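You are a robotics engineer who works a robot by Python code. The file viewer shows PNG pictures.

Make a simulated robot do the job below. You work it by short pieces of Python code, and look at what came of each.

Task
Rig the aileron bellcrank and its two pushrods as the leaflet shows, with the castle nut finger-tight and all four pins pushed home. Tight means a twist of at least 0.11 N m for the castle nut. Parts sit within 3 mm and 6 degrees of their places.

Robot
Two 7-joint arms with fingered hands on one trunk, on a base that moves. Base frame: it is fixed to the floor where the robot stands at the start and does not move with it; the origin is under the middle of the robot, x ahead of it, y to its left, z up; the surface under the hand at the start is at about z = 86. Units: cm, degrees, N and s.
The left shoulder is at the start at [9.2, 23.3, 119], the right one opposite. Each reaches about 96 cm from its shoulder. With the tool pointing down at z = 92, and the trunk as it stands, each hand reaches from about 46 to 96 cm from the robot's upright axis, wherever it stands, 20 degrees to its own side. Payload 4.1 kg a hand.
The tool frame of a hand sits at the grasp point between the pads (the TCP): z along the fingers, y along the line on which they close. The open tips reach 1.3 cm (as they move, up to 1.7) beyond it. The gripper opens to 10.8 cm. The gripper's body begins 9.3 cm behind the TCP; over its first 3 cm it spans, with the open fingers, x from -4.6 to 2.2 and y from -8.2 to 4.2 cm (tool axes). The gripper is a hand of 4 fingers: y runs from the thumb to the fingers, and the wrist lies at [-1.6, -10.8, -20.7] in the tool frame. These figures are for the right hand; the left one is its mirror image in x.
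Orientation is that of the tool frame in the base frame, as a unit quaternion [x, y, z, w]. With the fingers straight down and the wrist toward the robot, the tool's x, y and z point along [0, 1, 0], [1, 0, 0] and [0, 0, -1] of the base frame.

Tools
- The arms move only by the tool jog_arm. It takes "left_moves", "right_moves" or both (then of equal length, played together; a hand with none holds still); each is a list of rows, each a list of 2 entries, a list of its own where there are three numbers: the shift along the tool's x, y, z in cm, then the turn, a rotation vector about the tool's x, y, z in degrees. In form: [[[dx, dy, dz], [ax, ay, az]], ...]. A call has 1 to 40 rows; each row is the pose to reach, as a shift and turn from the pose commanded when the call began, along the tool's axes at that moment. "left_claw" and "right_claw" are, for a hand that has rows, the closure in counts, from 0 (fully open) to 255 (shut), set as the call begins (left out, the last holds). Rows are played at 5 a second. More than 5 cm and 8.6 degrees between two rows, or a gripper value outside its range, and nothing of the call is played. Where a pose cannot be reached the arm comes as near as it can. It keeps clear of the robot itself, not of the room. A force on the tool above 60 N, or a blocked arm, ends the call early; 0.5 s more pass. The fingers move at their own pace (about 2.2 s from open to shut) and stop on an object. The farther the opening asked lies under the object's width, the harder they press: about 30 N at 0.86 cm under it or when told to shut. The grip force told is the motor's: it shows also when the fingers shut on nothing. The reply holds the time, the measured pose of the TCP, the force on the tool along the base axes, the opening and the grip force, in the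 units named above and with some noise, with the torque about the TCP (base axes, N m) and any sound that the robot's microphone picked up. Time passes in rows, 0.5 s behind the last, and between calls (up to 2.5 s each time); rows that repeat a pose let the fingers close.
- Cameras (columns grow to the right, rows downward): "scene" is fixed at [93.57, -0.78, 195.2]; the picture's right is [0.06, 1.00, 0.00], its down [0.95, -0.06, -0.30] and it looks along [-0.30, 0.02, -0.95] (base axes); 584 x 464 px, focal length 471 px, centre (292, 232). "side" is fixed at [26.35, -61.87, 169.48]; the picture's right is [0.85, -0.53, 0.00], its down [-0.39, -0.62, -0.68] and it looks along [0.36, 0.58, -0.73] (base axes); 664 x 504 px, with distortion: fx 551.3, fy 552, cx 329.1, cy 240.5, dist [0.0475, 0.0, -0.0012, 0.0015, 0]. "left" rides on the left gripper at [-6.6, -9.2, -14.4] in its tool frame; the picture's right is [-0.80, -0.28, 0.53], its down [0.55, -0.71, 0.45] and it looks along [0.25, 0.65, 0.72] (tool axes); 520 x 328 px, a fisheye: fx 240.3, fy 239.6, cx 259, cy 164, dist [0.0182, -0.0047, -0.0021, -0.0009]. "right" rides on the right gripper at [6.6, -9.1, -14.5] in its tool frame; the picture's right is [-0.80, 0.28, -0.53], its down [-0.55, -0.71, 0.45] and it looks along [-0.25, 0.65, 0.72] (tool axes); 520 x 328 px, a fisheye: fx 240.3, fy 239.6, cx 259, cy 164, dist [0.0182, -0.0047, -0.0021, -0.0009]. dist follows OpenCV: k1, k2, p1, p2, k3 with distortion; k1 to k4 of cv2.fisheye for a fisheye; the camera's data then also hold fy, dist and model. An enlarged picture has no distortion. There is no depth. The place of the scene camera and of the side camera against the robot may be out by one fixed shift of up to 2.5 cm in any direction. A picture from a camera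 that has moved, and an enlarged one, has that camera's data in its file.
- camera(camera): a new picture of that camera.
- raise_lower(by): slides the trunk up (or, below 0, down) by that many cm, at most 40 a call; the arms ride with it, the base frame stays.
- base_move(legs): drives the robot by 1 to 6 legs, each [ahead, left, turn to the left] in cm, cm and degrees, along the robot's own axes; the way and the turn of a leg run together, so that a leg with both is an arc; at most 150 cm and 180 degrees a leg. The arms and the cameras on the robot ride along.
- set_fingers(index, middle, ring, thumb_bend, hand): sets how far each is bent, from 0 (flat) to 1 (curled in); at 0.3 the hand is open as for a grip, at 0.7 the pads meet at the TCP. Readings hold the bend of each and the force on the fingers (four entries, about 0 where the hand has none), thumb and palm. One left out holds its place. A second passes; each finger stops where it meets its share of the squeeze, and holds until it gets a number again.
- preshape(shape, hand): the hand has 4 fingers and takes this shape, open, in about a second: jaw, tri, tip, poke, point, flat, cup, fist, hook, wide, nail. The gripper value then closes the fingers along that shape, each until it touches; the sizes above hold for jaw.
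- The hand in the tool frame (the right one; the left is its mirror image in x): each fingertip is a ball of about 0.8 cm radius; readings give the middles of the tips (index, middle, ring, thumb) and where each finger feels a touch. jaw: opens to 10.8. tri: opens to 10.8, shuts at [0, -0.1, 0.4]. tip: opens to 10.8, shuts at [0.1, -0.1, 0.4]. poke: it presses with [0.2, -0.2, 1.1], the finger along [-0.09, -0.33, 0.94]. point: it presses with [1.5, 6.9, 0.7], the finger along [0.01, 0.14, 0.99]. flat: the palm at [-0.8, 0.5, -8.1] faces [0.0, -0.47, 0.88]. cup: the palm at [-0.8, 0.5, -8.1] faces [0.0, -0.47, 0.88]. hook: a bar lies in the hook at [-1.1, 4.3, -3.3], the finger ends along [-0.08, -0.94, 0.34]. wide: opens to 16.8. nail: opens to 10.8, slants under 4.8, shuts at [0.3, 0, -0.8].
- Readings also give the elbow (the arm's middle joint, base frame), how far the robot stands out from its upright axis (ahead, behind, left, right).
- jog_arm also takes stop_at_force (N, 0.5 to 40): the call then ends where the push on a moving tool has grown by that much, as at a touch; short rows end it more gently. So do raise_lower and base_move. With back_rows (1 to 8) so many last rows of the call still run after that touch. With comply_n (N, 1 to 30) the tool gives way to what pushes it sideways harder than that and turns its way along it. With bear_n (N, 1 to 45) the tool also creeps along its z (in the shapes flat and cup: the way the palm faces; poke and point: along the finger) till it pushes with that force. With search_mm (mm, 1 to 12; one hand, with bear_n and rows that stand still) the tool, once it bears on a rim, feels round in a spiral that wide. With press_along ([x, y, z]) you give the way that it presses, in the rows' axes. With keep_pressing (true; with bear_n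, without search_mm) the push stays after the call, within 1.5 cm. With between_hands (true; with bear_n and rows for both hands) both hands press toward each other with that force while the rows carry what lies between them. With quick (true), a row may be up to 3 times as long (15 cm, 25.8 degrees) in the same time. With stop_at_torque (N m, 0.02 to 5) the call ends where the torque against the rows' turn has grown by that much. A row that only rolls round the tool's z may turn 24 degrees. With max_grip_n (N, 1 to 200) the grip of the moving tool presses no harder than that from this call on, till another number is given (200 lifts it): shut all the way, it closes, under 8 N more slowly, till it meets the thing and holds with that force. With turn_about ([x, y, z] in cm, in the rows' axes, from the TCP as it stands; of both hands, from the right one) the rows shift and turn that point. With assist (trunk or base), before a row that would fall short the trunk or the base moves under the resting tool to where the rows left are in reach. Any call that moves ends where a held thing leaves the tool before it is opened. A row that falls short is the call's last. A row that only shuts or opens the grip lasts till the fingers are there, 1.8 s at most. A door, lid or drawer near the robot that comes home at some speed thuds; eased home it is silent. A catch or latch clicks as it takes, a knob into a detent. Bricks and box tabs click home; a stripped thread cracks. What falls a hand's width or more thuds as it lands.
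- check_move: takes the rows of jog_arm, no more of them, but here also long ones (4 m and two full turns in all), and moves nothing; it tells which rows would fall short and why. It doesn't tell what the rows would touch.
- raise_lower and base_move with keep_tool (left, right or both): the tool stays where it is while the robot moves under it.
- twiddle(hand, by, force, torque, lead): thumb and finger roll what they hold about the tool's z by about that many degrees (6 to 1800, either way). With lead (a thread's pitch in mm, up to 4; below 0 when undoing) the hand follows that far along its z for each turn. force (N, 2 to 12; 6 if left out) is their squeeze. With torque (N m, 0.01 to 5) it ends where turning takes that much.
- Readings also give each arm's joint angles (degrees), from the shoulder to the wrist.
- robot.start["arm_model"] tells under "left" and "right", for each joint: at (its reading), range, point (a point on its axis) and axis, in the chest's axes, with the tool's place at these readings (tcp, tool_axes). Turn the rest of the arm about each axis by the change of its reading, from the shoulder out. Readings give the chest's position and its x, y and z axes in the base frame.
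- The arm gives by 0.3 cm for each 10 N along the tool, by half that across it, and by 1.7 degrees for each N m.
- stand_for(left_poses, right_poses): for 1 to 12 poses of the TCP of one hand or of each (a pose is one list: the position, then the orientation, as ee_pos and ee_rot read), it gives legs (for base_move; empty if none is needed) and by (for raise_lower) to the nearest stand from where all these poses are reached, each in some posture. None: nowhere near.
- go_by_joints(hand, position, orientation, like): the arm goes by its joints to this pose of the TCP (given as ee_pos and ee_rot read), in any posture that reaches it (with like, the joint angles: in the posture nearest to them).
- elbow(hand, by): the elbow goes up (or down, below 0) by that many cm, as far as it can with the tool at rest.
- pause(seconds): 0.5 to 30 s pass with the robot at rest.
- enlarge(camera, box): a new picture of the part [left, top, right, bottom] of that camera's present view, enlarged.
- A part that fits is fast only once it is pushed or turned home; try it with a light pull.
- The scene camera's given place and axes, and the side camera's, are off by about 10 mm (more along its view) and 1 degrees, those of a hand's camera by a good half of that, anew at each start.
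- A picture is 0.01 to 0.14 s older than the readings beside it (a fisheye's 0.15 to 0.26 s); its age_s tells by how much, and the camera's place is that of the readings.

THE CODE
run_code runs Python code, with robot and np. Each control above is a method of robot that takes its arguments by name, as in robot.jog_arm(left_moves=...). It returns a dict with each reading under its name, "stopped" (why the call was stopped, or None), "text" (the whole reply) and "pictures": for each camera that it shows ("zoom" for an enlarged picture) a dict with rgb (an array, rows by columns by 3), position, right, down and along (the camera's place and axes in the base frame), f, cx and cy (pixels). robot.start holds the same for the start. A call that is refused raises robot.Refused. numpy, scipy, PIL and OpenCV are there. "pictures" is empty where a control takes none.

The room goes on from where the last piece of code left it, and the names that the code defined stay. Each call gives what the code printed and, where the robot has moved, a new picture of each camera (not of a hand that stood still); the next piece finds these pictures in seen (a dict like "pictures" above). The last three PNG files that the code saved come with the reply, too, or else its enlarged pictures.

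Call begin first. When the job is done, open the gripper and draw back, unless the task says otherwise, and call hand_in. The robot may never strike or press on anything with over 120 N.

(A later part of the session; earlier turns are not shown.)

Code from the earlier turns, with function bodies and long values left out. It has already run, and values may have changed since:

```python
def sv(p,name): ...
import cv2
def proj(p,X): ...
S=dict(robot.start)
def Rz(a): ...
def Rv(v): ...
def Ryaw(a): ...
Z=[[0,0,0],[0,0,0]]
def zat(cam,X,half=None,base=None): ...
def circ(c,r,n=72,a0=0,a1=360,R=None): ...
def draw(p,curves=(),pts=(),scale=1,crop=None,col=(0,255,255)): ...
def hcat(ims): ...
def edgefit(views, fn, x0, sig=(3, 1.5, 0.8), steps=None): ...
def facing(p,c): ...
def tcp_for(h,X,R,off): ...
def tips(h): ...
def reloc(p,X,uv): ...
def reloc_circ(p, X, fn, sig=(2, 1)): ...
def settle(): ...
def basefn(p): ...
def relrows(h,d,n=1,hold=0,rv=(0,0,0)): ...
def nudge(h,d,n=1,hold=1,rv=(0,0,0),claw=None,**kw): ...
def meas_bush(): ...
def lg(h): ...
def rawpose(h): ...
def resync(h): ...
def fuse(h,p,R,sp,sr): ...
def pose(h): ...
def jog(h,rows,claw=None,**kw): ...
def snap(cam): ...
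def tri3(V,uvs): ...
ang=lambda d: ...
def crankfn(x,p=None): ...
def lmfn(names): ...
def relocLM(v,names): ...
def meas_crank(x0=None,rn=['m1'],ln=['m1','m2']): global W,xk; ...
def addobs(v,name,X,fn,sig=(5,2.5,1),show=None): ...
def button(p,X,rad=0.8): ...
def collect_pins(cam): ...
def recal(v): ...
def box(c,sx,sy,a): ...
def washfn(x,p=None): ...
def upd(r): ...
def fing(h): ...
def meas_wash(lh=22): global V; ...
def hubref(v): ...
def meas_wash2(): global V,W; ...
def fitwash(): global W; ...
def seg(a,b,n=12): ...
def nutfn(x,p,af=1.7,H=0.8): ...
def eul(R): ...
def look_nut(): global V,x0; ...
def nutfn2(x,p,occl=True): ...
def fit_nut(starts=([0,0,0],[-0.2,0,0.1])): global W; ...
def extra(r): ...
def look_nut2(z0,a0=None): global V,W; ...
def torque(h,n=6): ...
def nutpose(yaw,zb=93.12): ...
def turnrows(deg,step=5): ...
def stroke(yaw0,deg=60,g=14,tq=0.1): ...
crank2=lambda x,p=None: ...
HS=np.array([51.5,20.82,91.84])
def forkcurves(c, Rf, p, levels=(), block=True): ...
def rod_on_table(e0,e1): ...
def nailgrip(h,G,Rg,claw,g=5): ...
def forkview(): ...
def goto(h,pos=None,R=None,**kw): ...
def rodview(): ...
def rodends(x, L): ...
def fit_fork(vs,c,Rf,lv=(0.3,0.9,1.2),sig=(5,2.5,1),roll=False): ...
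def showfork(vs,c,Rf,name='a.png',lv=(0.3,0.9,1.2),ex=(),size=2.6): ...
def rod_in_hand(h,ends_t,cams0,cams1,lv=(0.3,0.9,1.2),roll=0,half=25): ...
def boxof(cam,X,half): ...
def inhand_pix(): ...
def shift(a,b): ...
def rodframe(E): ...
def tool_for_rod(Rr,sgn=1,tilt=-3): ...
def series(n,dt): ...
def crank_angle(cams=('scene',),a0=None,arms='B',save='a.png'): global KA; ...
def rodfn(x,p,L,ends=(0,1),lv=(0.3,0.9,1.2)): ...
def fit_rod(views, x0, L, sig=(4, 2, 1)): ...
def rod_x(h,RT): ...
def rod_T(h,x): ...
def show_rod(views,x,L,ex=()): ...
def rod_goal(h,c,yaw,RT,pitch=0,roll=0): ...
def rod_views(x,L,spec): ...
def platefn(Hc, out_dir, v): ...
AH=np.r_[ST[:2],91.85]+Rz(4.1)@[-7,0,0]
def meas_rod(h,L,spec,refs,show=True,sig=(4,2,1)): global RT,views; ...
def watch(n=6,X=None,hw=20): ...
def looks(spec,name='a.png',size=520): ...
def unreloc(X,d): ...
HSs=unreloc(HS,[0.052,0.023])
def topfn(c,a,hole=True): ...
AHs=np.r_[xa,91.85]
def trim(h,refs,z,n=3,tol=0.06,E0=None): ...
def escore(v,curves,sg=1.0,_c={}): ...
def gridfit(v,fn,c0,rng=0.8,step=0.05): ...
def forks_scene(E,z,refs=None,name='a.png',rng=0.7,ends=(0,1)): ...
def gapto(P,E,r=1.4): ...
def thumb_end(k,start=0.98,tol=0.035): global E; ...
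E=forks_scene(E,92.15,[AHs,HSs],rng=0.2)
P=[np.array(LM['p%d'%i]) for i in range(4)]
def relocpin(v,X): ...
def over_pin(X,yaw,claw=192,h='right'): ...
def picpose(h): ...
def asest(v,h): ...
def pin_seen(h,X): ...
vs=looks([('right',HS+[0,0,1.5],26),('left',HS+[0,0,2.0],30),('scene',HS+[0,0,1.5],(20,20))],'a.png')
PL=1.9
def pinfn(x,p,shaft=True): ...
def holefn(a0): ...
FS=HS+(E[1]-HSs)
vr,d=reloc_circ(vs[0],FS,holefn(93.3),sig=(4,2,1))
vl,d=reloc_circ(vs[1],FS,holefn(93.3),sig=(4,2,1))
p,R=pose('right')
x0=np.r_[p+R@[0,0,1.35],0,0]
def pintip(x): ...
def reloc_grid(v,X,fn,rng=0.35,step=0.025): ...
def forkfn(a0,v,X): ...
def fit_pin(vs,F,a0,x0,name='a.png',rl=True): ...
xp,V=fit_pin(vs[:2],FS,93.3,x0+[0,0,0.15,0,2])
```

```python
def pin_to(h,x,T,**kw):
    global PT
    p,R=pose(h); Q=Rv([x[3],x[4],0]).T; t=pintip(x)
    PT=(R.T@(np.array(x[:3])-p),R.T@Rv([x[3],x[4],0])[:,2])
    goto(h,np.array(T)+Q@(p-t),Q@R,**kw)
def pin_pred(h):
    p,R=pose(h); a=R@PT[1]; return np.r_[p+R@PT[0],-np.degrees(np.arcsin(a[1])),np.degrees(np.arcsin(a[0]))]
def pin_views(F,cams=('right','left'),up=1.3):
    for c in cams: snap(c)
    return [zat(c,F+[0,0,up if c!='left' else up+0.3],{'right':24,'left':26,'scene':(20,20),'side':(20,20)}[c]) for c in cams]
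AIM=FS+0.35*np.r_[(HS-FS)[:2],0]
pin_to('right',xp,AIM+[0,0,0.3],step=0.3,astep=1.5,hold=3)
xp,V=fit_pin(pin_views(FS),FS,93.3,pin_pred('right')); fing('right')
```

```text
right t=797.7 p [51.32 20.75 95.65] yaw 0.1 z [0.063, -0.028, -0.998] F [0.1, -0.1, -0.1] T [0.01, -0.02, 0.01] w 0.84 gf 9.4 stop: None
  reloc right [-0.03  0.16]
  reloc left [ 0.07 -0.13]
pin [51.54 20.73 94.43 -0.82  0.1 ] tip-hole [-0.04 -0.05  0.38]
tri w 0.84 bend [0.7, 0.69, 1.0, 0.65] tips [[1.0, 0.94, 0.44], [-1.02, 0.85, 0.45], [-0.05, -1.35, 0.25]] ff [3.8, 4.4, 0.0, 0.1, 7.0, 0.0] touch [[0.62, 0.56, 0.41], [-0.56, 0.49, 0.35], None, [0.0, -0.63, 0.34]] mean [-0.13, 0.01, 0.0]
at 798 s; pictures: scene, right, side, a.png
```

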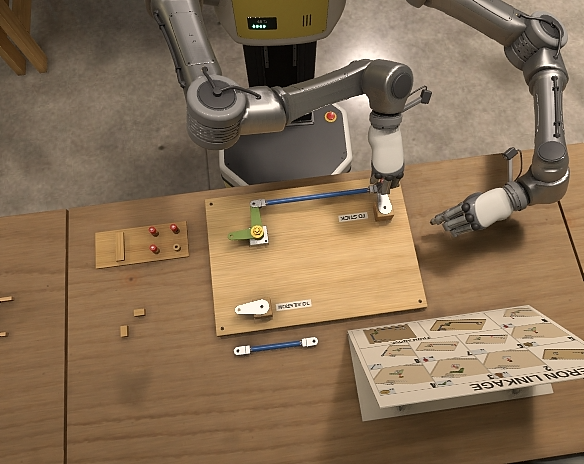

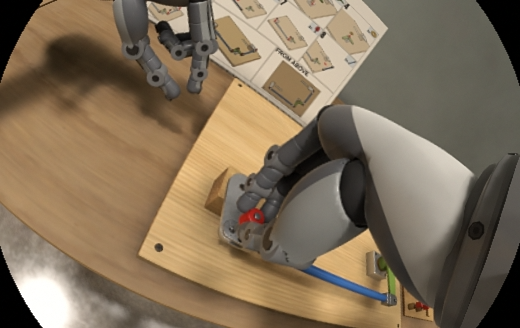

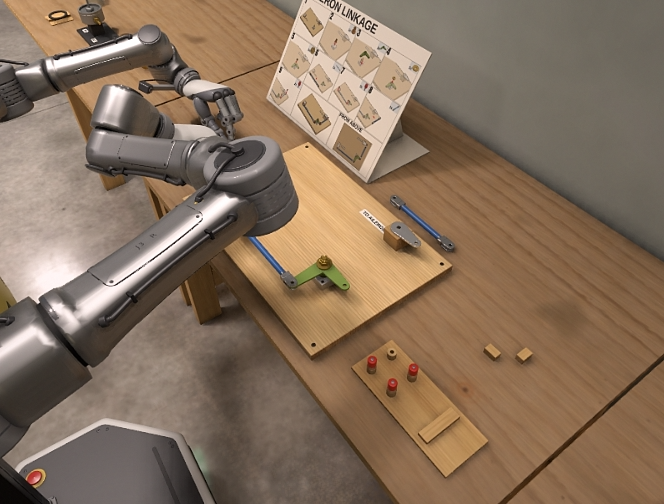

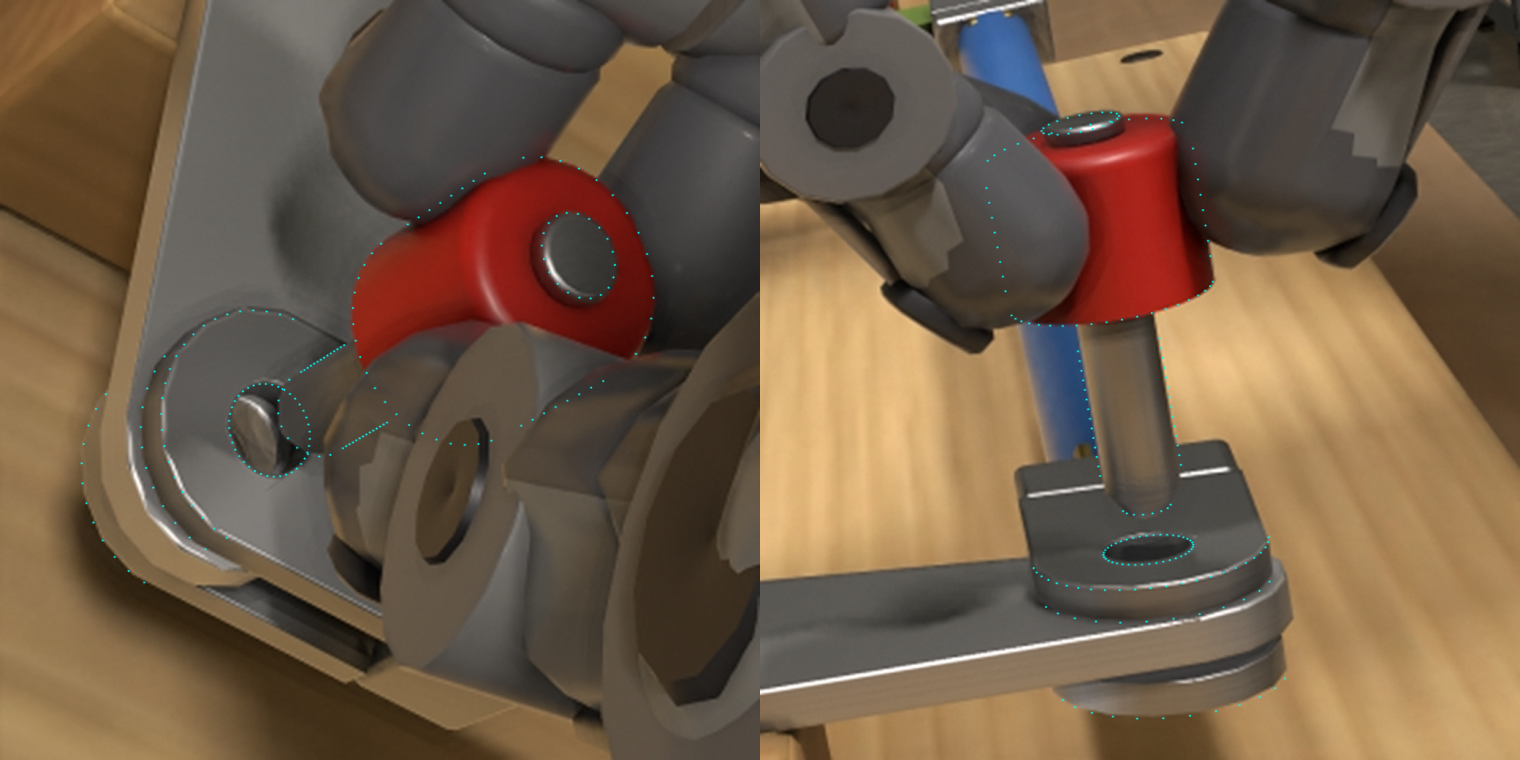

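```python
PT=(lambda p,R:(R.T@(xp[:3]-p),R.T@Rv([xp[3],xp[4],0])[:,2]))(*pose('right'))
nudge('right',[0,0.05,-0.2],1,1)
r=nudge('right',[-0.02,0.04,-1.1],11,2,stop_at_force=3.5); extra(r); fing('right')
looks([('right',FS+[0,0,1],24),('left',FS+[0,0,1],26)],'a.png',700);
```

```text
right t=798.6 p [51.31 20.82 95.43] yaw 0.1 z [0.063, -0.029, -0.998] F [-1.0, -0.4, 0.3] T [0.0, 0.03, 0.01] w 0.78 gf 10.2 stop: None
right t=801.5 p [51.34 20.84 94.72] yaw 0.1 z [0.065, -0.031, -0.997] F [0.9, 0.3, -0.8] T [0.02, 0.0, 0.01] w 0.78 gf 9.8 stop: stopped in row 12 (right hand): the force on the tool changed by as much as was asked; the commanded pose now lies on the row's line, as far along as the tool got
["right joints allow a turn about the tool's z of: [70.0, -220.0]", "stopped in row 12 (right hand): the force on the tool changed by as much as was asked; the commanded pose now lies on the row's line, as far along as the tool got"]
tri w 0.78 bend [0.69, 0.69, 1.0, 0.66] tips [[0.97, 0.96, 0.39], [-1.02, 0.85, 0.45], [-0.02, -1.3, 0.29]] ff [4.8, 5.0, 0.1, 0.0, 7.2, 0.1] touch [[0.47, 0.52, 0.37], [-0.58, 0.39, 0.32], None, [-0.02, -0.7, 0.34]] mean None
at 801 s; pictures: scene, right, side, a.png
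```

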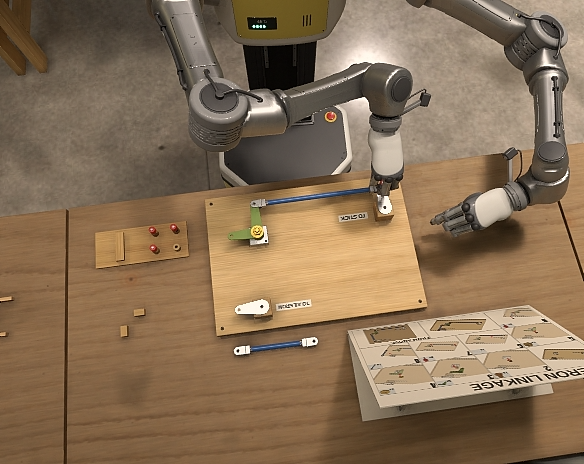

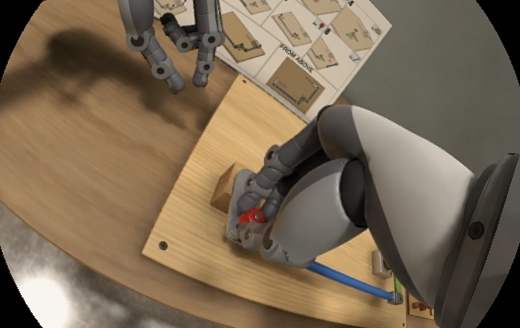

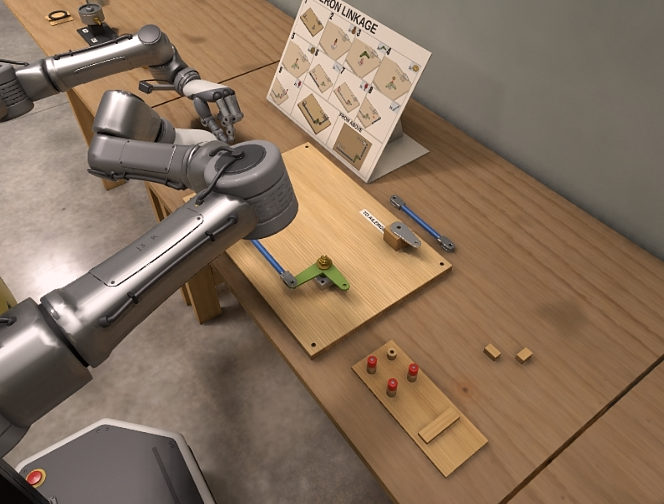

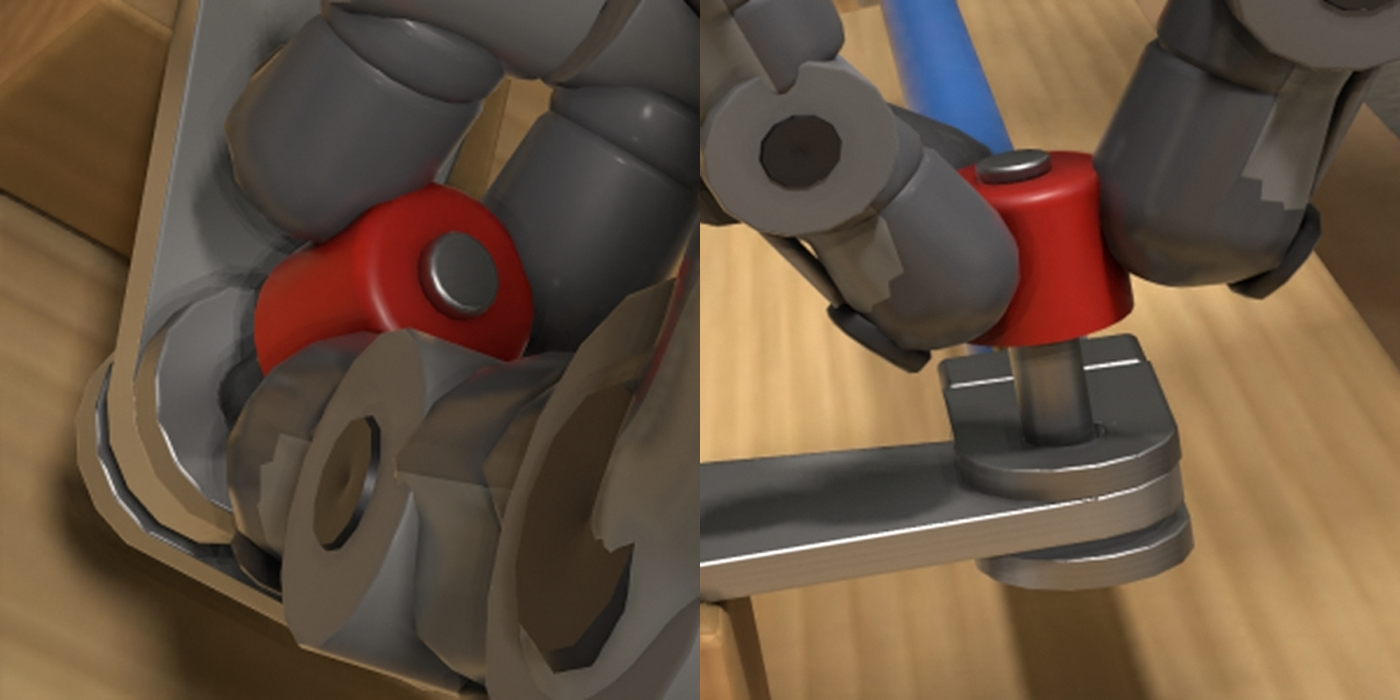

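```python
def headgap(F,cams=('left',),name='a.png'):
    global xp
    vs=pin_views(F,cams,up=0.8); x0=pin_pred('right')
    return vs
for i in range(5):
    r=jog('right',relrows('right',[0,0,-0.2],1,3,(0,0,0))); print(pose('right')[0],S['right_mean force'],S['right_finger forces'],[l for l in r['text'].split('\n') if 'sound' in l or 'click' in l or 'hear' in l])
    if abs(S['right_mean force'][2])>7: break
looks([('right',FS+[0,0,1],24),('left',FS+[0,0,0.5],26)],'a.png',700); fing('right')
```

```text
[51.29 20.88 94.44] [-0.13, 0.39, 1.81] [4.8, 5.0, 0.0, 0.0, 7.4, 0.0] []
[51.29 20.89 94.28] [-0.09, -0.19, 2.75] [4.9, 5.4, 0.0, 0.0, 7.5, 0.1] []
[51.29 20.89 94.11] [0.0, 0.12, 2.74] [5.3, 5.2, 0.1, 0.1, 7.4, 0.0] []
[51.3  20.87 93.89] [-0.42, 0.04, 4.58] [5.3, 5.4, 0.0, 0.0, 7.7, 0.0] []
[51.29 20.88 93.73] [-0.11, 0.07, 6.2] [4.6, 5.3, 0.1, 0.0, 8.0, 0.1] []
tri w 0.78 bend [0.7, 0.69, 1.0, 0.66] tips [[1.05, 0.92, 0.37], [-0.9, 0.87, 0.33], [-0.03, -1.27, 0.21]] ff [4.6, 5.3, 0.1, 0.0, 8.0, 0.1] touch [[0.56, 0.51, 0.43], [-0.5, 0.47, 0.5], None, [-0.02, -0.76, 0.19]] mean [-0.11, 0.07, 6.2]
at 808 s; pictures: scene, right, side, a.png
```

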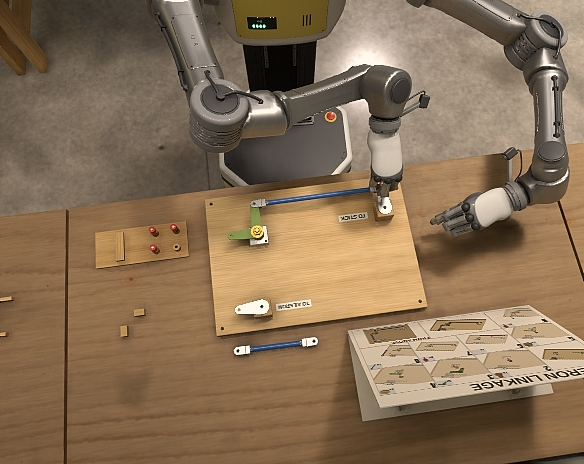

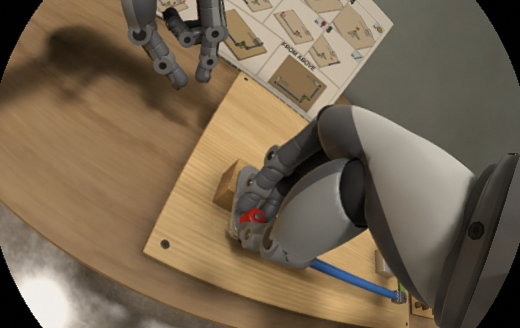

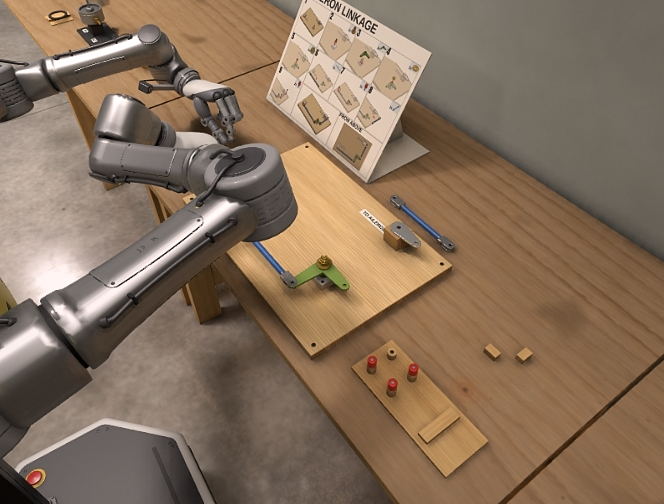

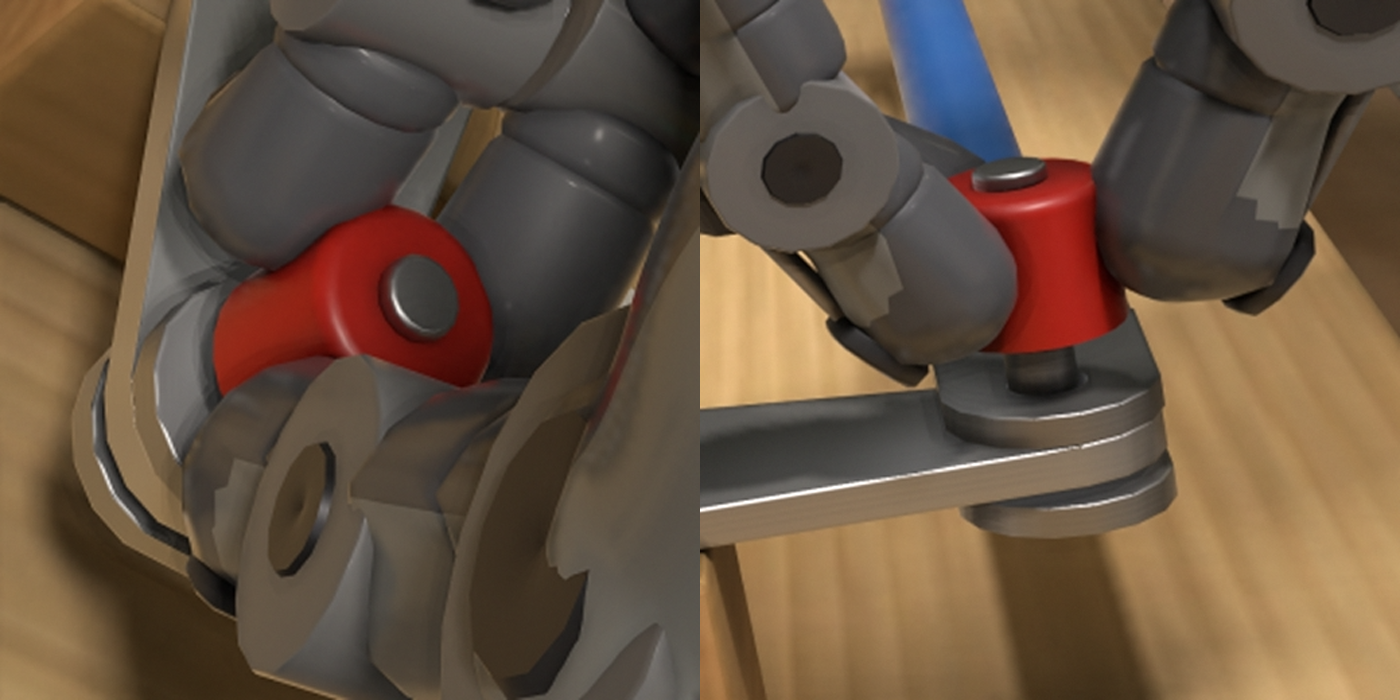

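```python
def snd(r): return [l for l in r['text'].split('\n') if not l.startswith(('left_','right_','chest','stands','trunk','robot x','time','right joints','left joints'))]
for i in range(6):
    r=jog('right',relrows('right',[0,0,-0.13],1,3,(0,0,0))); print(pose('right')[0],S['right_mean force'],S['right_finger forces'],snd(r))
    if abs(S['right_mean force'][2])>10: break
looks([('right',FS+[0,0,1],24),('left',FS+[0,0,0.5],26)],'a.png',700); fing('right')
```

```text
[51.3  20.87 93.67] [-1.27, -0.6, 8.03] [4.6, 5.2, 0.0, 0.1, 9.1, 0.0] []
[51.3  20.87 93.58] [-0.95, -0.53, 8.56] [4.8, 5.7, 0.0, 0.1, 8.8, 0.0] []
[51.31 20.86 93.5 ] [-1.29, -0.9, 10.36] [4.7, 5.9, 0.0, 0.1, 9.9, 0.0] []
tri w 0.79 bend [0.7, 0.7, 1.0, 0.66] tips [[1.02, 0.79, 0.35], [-0.9, 0.87, 0.33], [-0.03, -1.27, 0.21]] ff [4.7, 5.9, 0.0, 0.1, 9.9, 0.0] touch [[0.65, 0.58, 0.37], [-0.56, 0.59, 0.31], None, [0.0, -0.68, 0.3]] mean [-1.29, -0.9, 10.36]
at 812 s; pictures: scene, side, a.png
```

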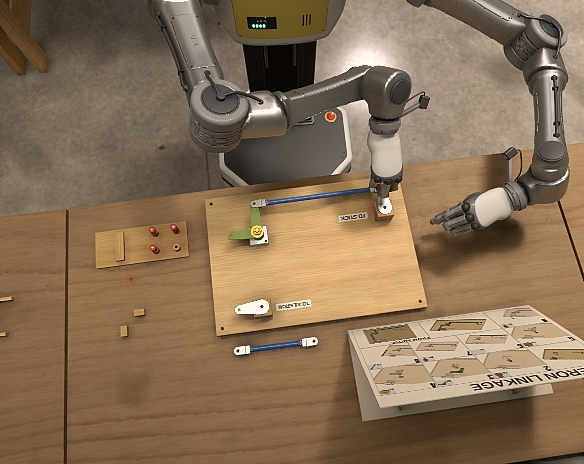

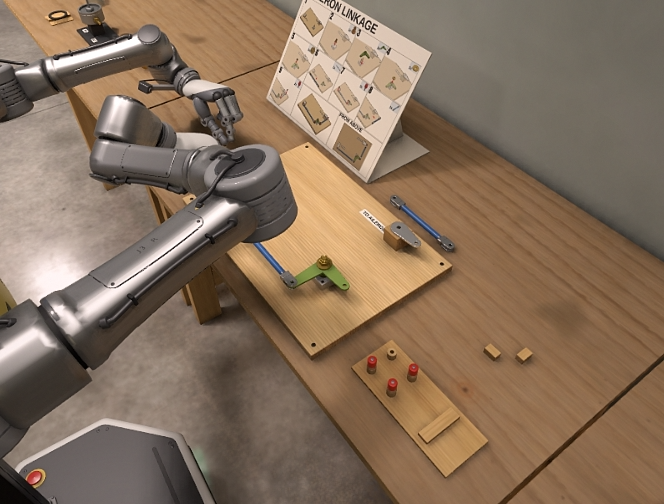

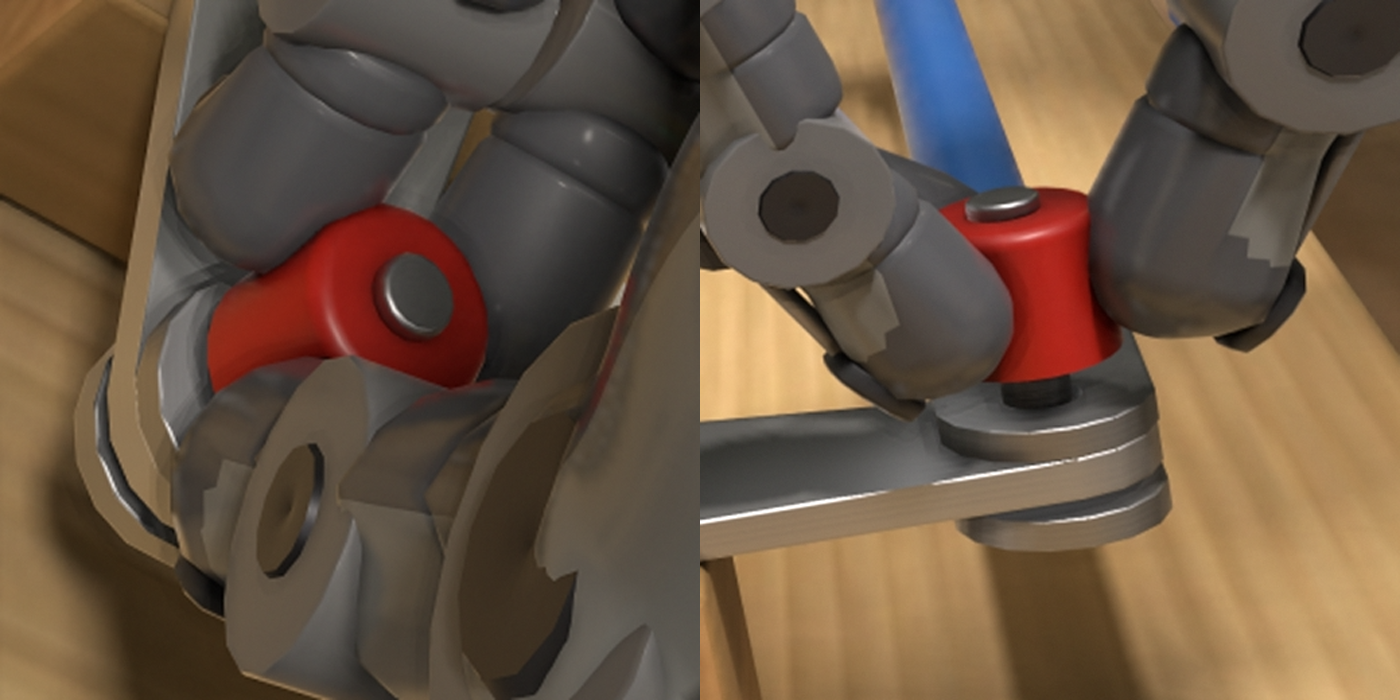

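```python
nudge('right',[0,0,0.3],1,1)
jog('right',[Z]*4,185); nudge('right',[0,0,5],4,1)
upd(robot.preshape(shape='poke',hand='right')); fing('right'); print(S['right_fingertips'])
fd=np.array([-0.09,-0.33,0.94]); fd/=np.linalg.norm(fd)
def Rpoke(yaw,k=1.0):
    R=Ryaw(yaw); a=R@fd; ax=np.cross(a,[0,0,-1]); return Rv(k*np.degrees(np.arcsin(np.linalg.norm(ax)))*ax/np.linalg.norm(ax))@R
vs=looks([('right',FS+[0,0,1],24),('left',FS+[0,0,0.5],26),('scene',FS,(20,20))],'a.png')
```

```text
right t=812.8 p [51.32 20.85 93.84] yaw 0.1 z [0.066, -0.03, -0.997] F [-0.2, 1.1, 4.7] T [0.02, 0.01, -0.03] w 0.8 gf 9.6 stop: None
right t=816.3 p [51.3  20.86 98.78] yaw 0.1 z [0.066, -0.03, -0.997] F [-0.1, 0.5, 0.0] T [-0.01, 0.0, 0.02] w 3.12 gf 0.0 stop: None
poke w 0.0 bend [0.68, 0.9, 0.92, 1.0] tips [[0.23, 0.5, 0.5], [-1.02, -0.44, -4.59], [0.71, 0.02, -4.28]] ff [0.0, 0.0, 0.1, 0.0, 0.0, 0.1] touch None mean None
[[0.23, 0.5, 0.5], [-1.02, -0.44, -4.59], [-2.69, -0.81, -5.39], [0.71, 0.02, -4.28]]
at 818 s; pictures: scene, right, side, a.png
```

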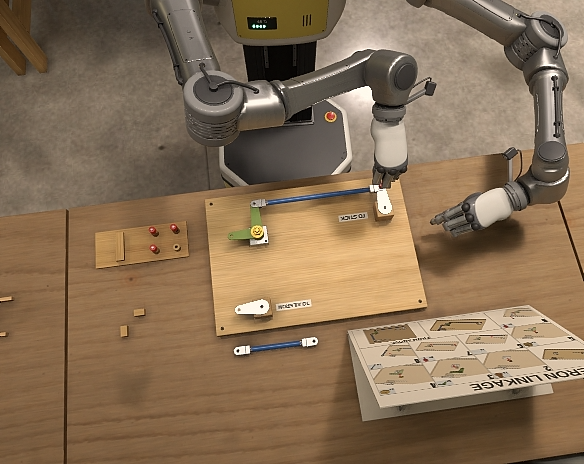

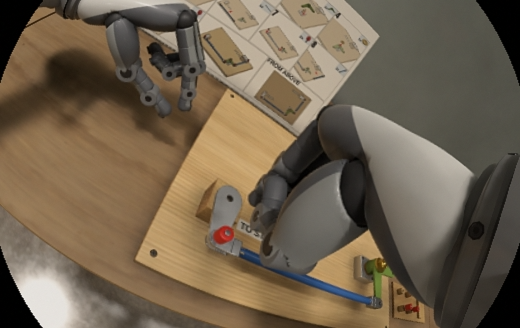

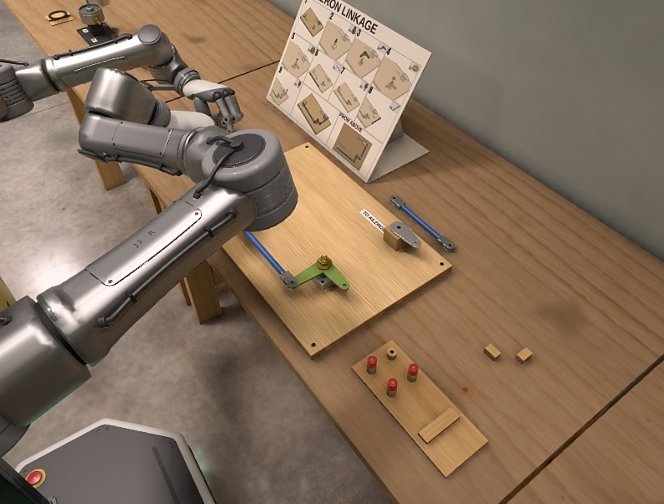

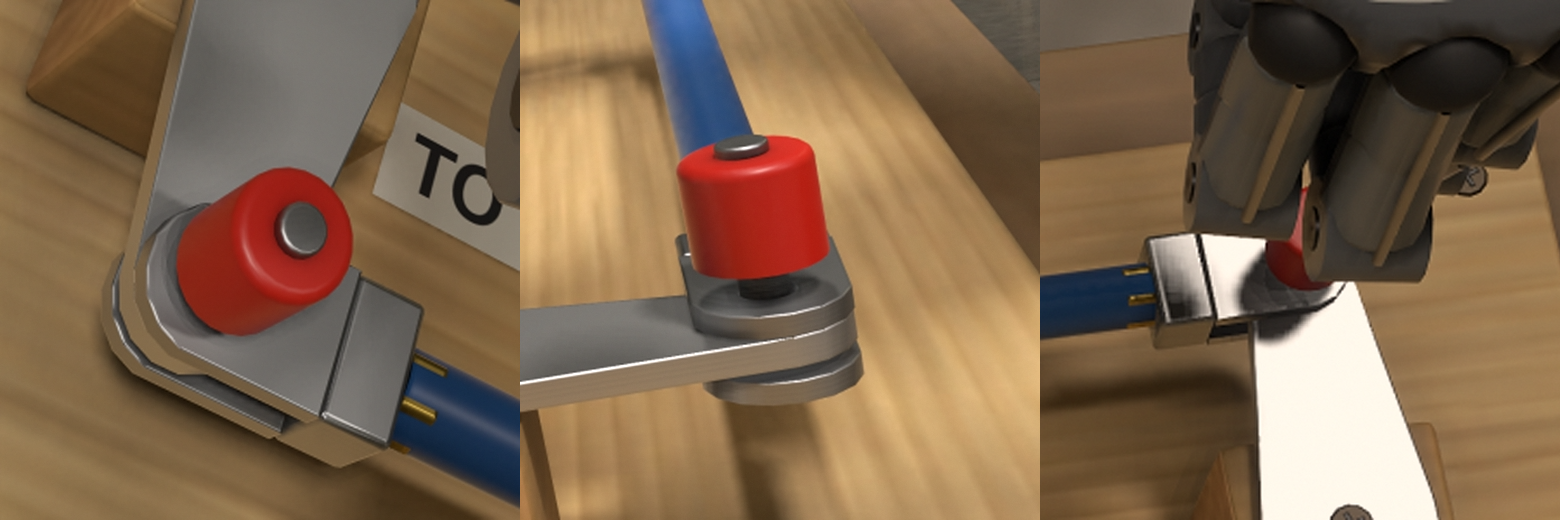

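```python
def ball(h='right'): return tips(h)[0]
def poke_over(X,yaw,zc,h='right'):
    R=Rpoke(yaw); off=np.array(S[h+'_fingertips'][0]); goto(h,tcp_for(h,np.r_[X[:2],zc+1.5],R,off),R,step=2,hold=0,quiet=True); goto(h,tcp_for(h,np.r_[X[:2],zc],R,off),R,step=0.7,hold=2)
poke_over(HS,0,95.3); print(ball())
vs=looks([('right',FS+[0,0,2],24),('left',FS+[0,0,2],26),('scene',FS+[0,0,2],(20,20))],'a.png')
b=ball(); sv(hcat([cv2.resize(draw(v,[circ(b,0.8,30,R=np.c_[v['right'],v['down'],v['along']]),seg(b,b-[0,0,2.5])]),(520,520)) for v in vs[:2]]),'b.png')
```

```text
right t=820.1 p [50.9  20.57 95.58] yaw -0.9 z [0.329, 0.09, -0.94] F [0.3, 0.3, 0.3] T [0.01, 0.02, 0.02] w 0.0 gf 0.1 stop: None
[50.99 20.82 95.27]
at 820 s; pictures: scene, right, side, a.png, b.png
```

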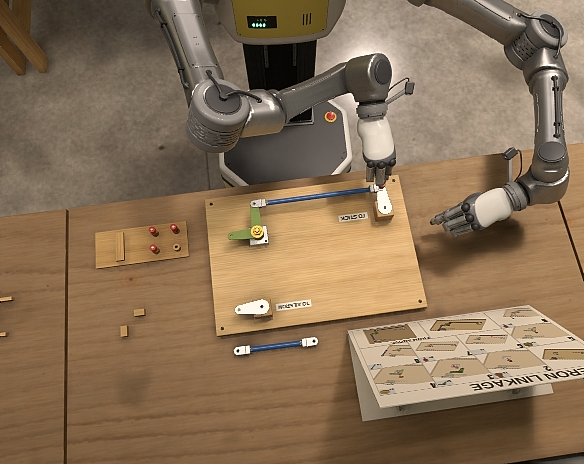

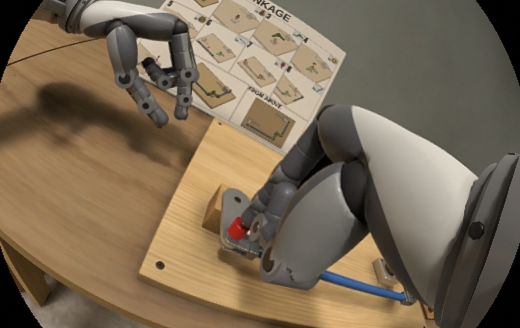

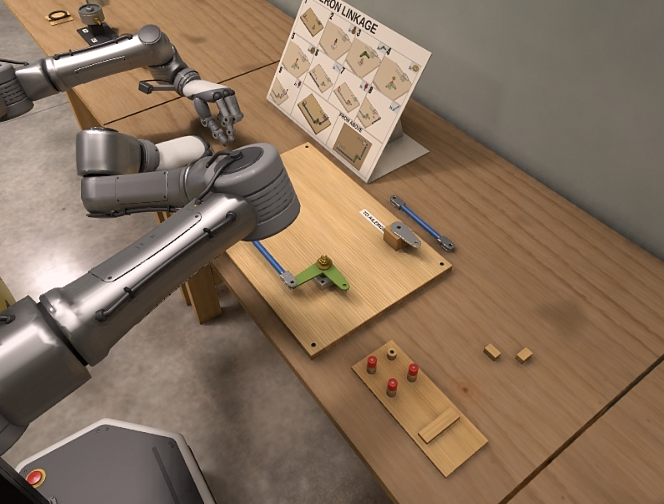

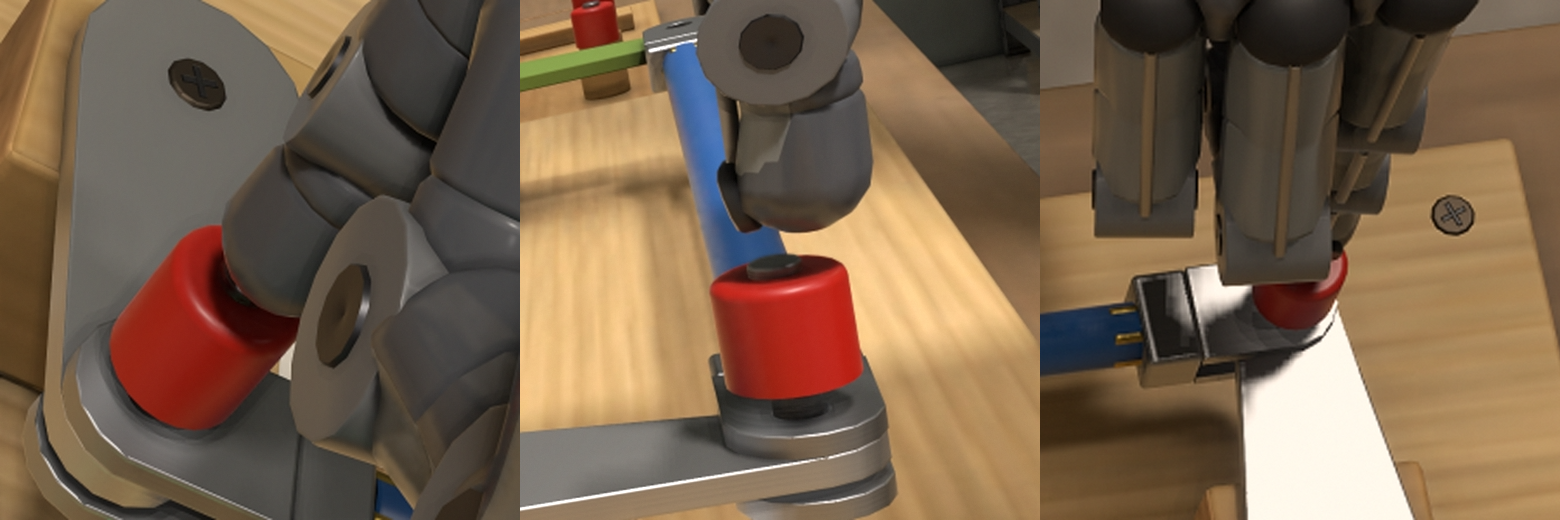

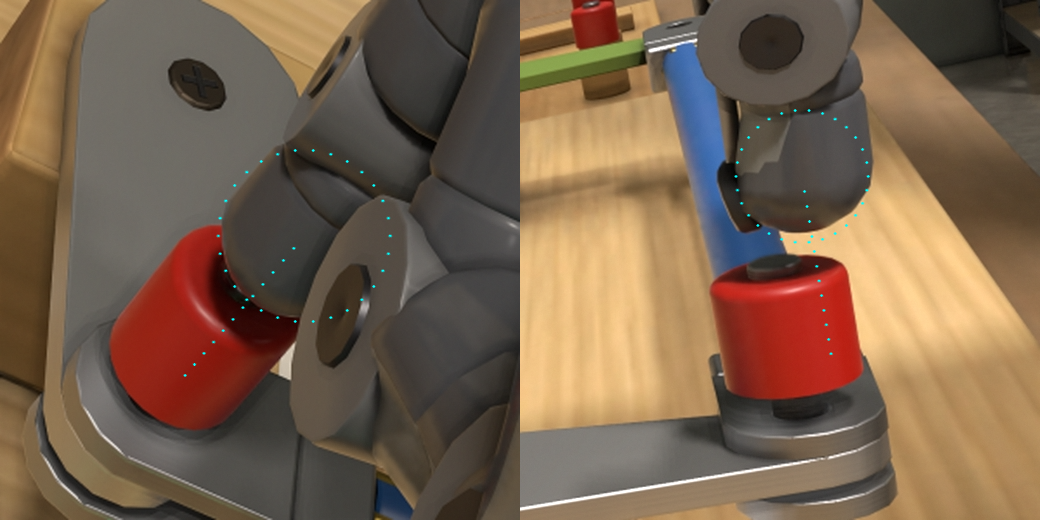

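```python
b=ball(); nudge('right',[HS[0]-b[0]-0.03,HS[1]-b[1],-0.25],2,2); print(ball())
def press(h,step,n,fmax):
    for i in range(n):
        r=jog(h,relrows(h,[0,0,-step],1,2,(0,0,0))); print(np.round(ball(h),2),S[h+'_mean force'],S[h+'_finger forces'][0],snd(r))
        if abs(S[h+'_mean force'][2])>fmax: break
press('right',0.15,9,16)
vs=looks([('right',FS+[0,0,1],24),('left',FS+[0,0,0.8],26)],'a.png',700)
```

```text
right t=820.9 p [51.41 20.6  95.25] yaw -0.9 z [0.329, 0.09, -0.94] F [0.4, 0.6, -1.1] T [0.04, 0.01, 0.05] w 0.0 gf 0.1 stop: None
[51.5  20.85 94.95]
[51.51 20.86 94.81] [0.26, -0.11, 0.67] 0.0 []
[51.6  20.97 94.65] [0.23, -0.35, 0.96] 0.6 []
[51.55 20.8  94.57] [0.81, 0.44, 2.35] 2.3 []
[51.75 20.83 94.44] [-0.15, 0.3, 3.89] 4.1 []
[51.56 20.87 94.33] [0.91, -0.02, 6.19] 6.5 []
[51.57 20.86 94.22] [1.79, 0.04, 9.0] 7.9 []
[51.48 20.85 94.05] [1.07, -0.38, 8.04] 7.6 []
[51.51 20.86 93.92] [1.63, -0.03, 8.37] 7.9 ['heard: snap']
[51.65 20.78 93.9 ] [1.52, 0.19, 8.3] 8.5 []
at 828 s; pictures: scene, right, side, a.png
```

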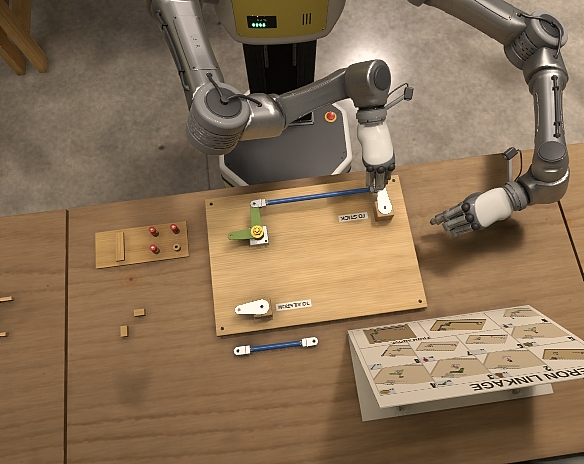

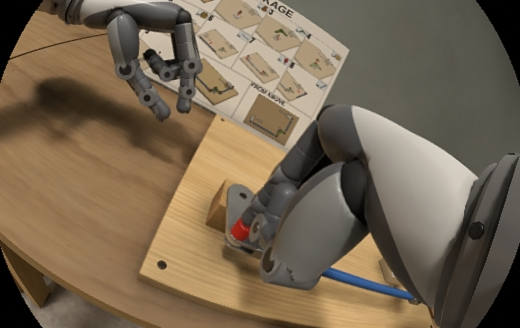

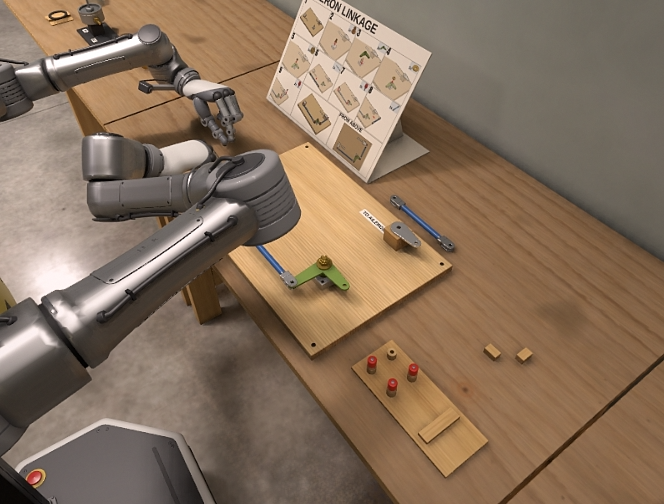

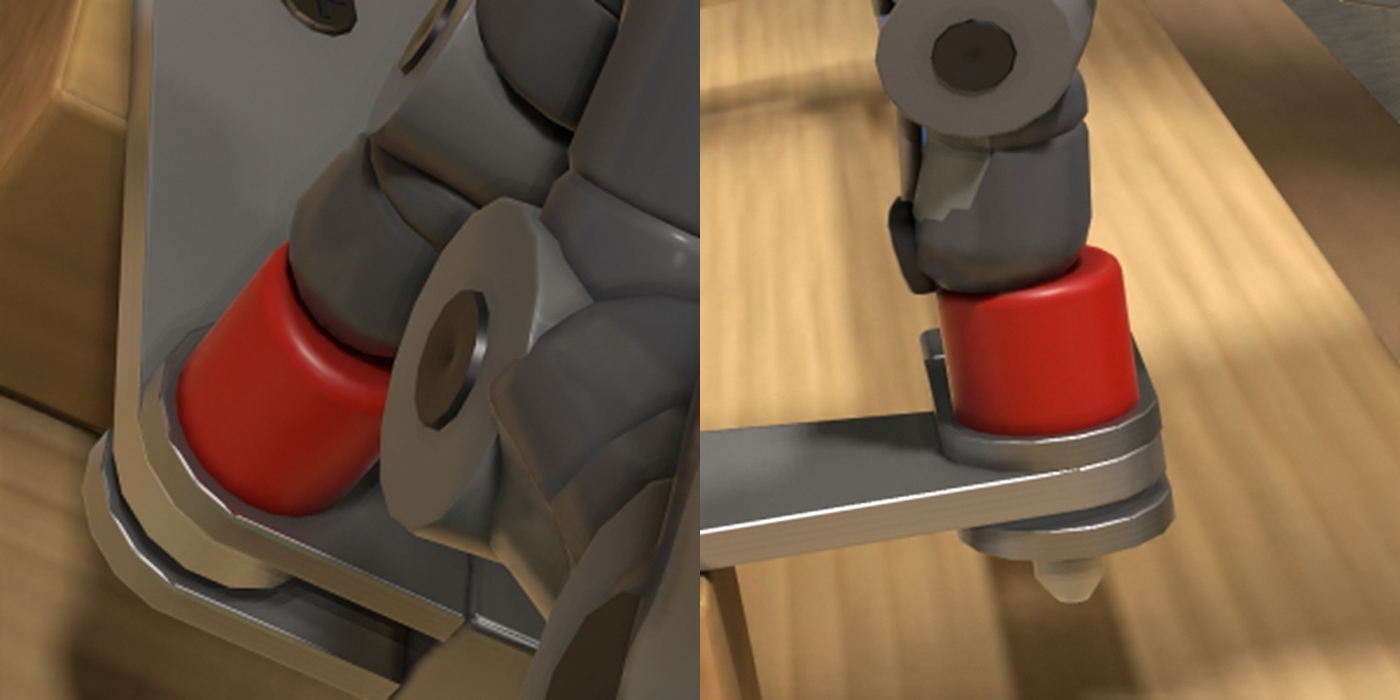

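```python
press('right',0.15,2,12)
nudge('right',[0,0,1.5],2,0); goto('right',[51,20.5,101],Ryaw(0),step=2,hold=0,quiet=True)
upd(robot.preshape(shape='tri',hand='right'))
goto('right',[56,-25,101],Ryaw(0),step=4,hold=0,claw=192,quiet=True)
G,Rg,v=over_pin(P[0],0); fing('right')
E=forks_scene([AHs,HSs],92.15,[AHs,HSs],rng=0.2,ends=(0,),name='b.png'); crank_angle(('scene',),arms='B',save='c.png')
looks([('left',HS+[0,0,0.5],22),('left',AH+[0,0,0.5],16)],'a.png');
```

```text
[51.66 20.88 93.69] [0.29, -0.78, 11.26] 11.3 []
[51.57 20.89 93.68] [1.15, -0.82, 13.17] 13.5 []
right t=831.2 p [51.44 20.61 95.36] yaw -0.9 z [0.331, 0.091, -0.939] F [-0.4, -0.2, 0.0] T [0.02, 0.01, 0.03] w 0.0 gf 0.0 stop: None
right t=837.8 p [ 56.79 -28.44  92.89] yaw 0.0 z [0.003, -0.002, -1.0] F [-0.3, -0.3, 0.2] T [0.02, 0.03, -0.01] w 2.66 gf 0.0 stop: None
seen [ 56.86 -28.49  90.18] LM [ 56.79 -28.41  90.18]
tri w 2.66 bend [0.6, 0.6, 0.95, 0.6] tips [[0.83, 2.13, 0.33], [-0.85, 2.2, 0.42], [-0.04, -2.17, 0.19]] ff [0.1, 0.1, 0.0, 0.1, 0.2, 0.0] touch None mean [0.26, -0.04, -0.19]
 end 0 [53.36 -9.08 92.15] dU 0.023 dV 0.026
 len 29.994 dir 93.47
crank angle [3.86]
at 838 s; pictures: scene, right, side, b.png, c.png, a.png
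```

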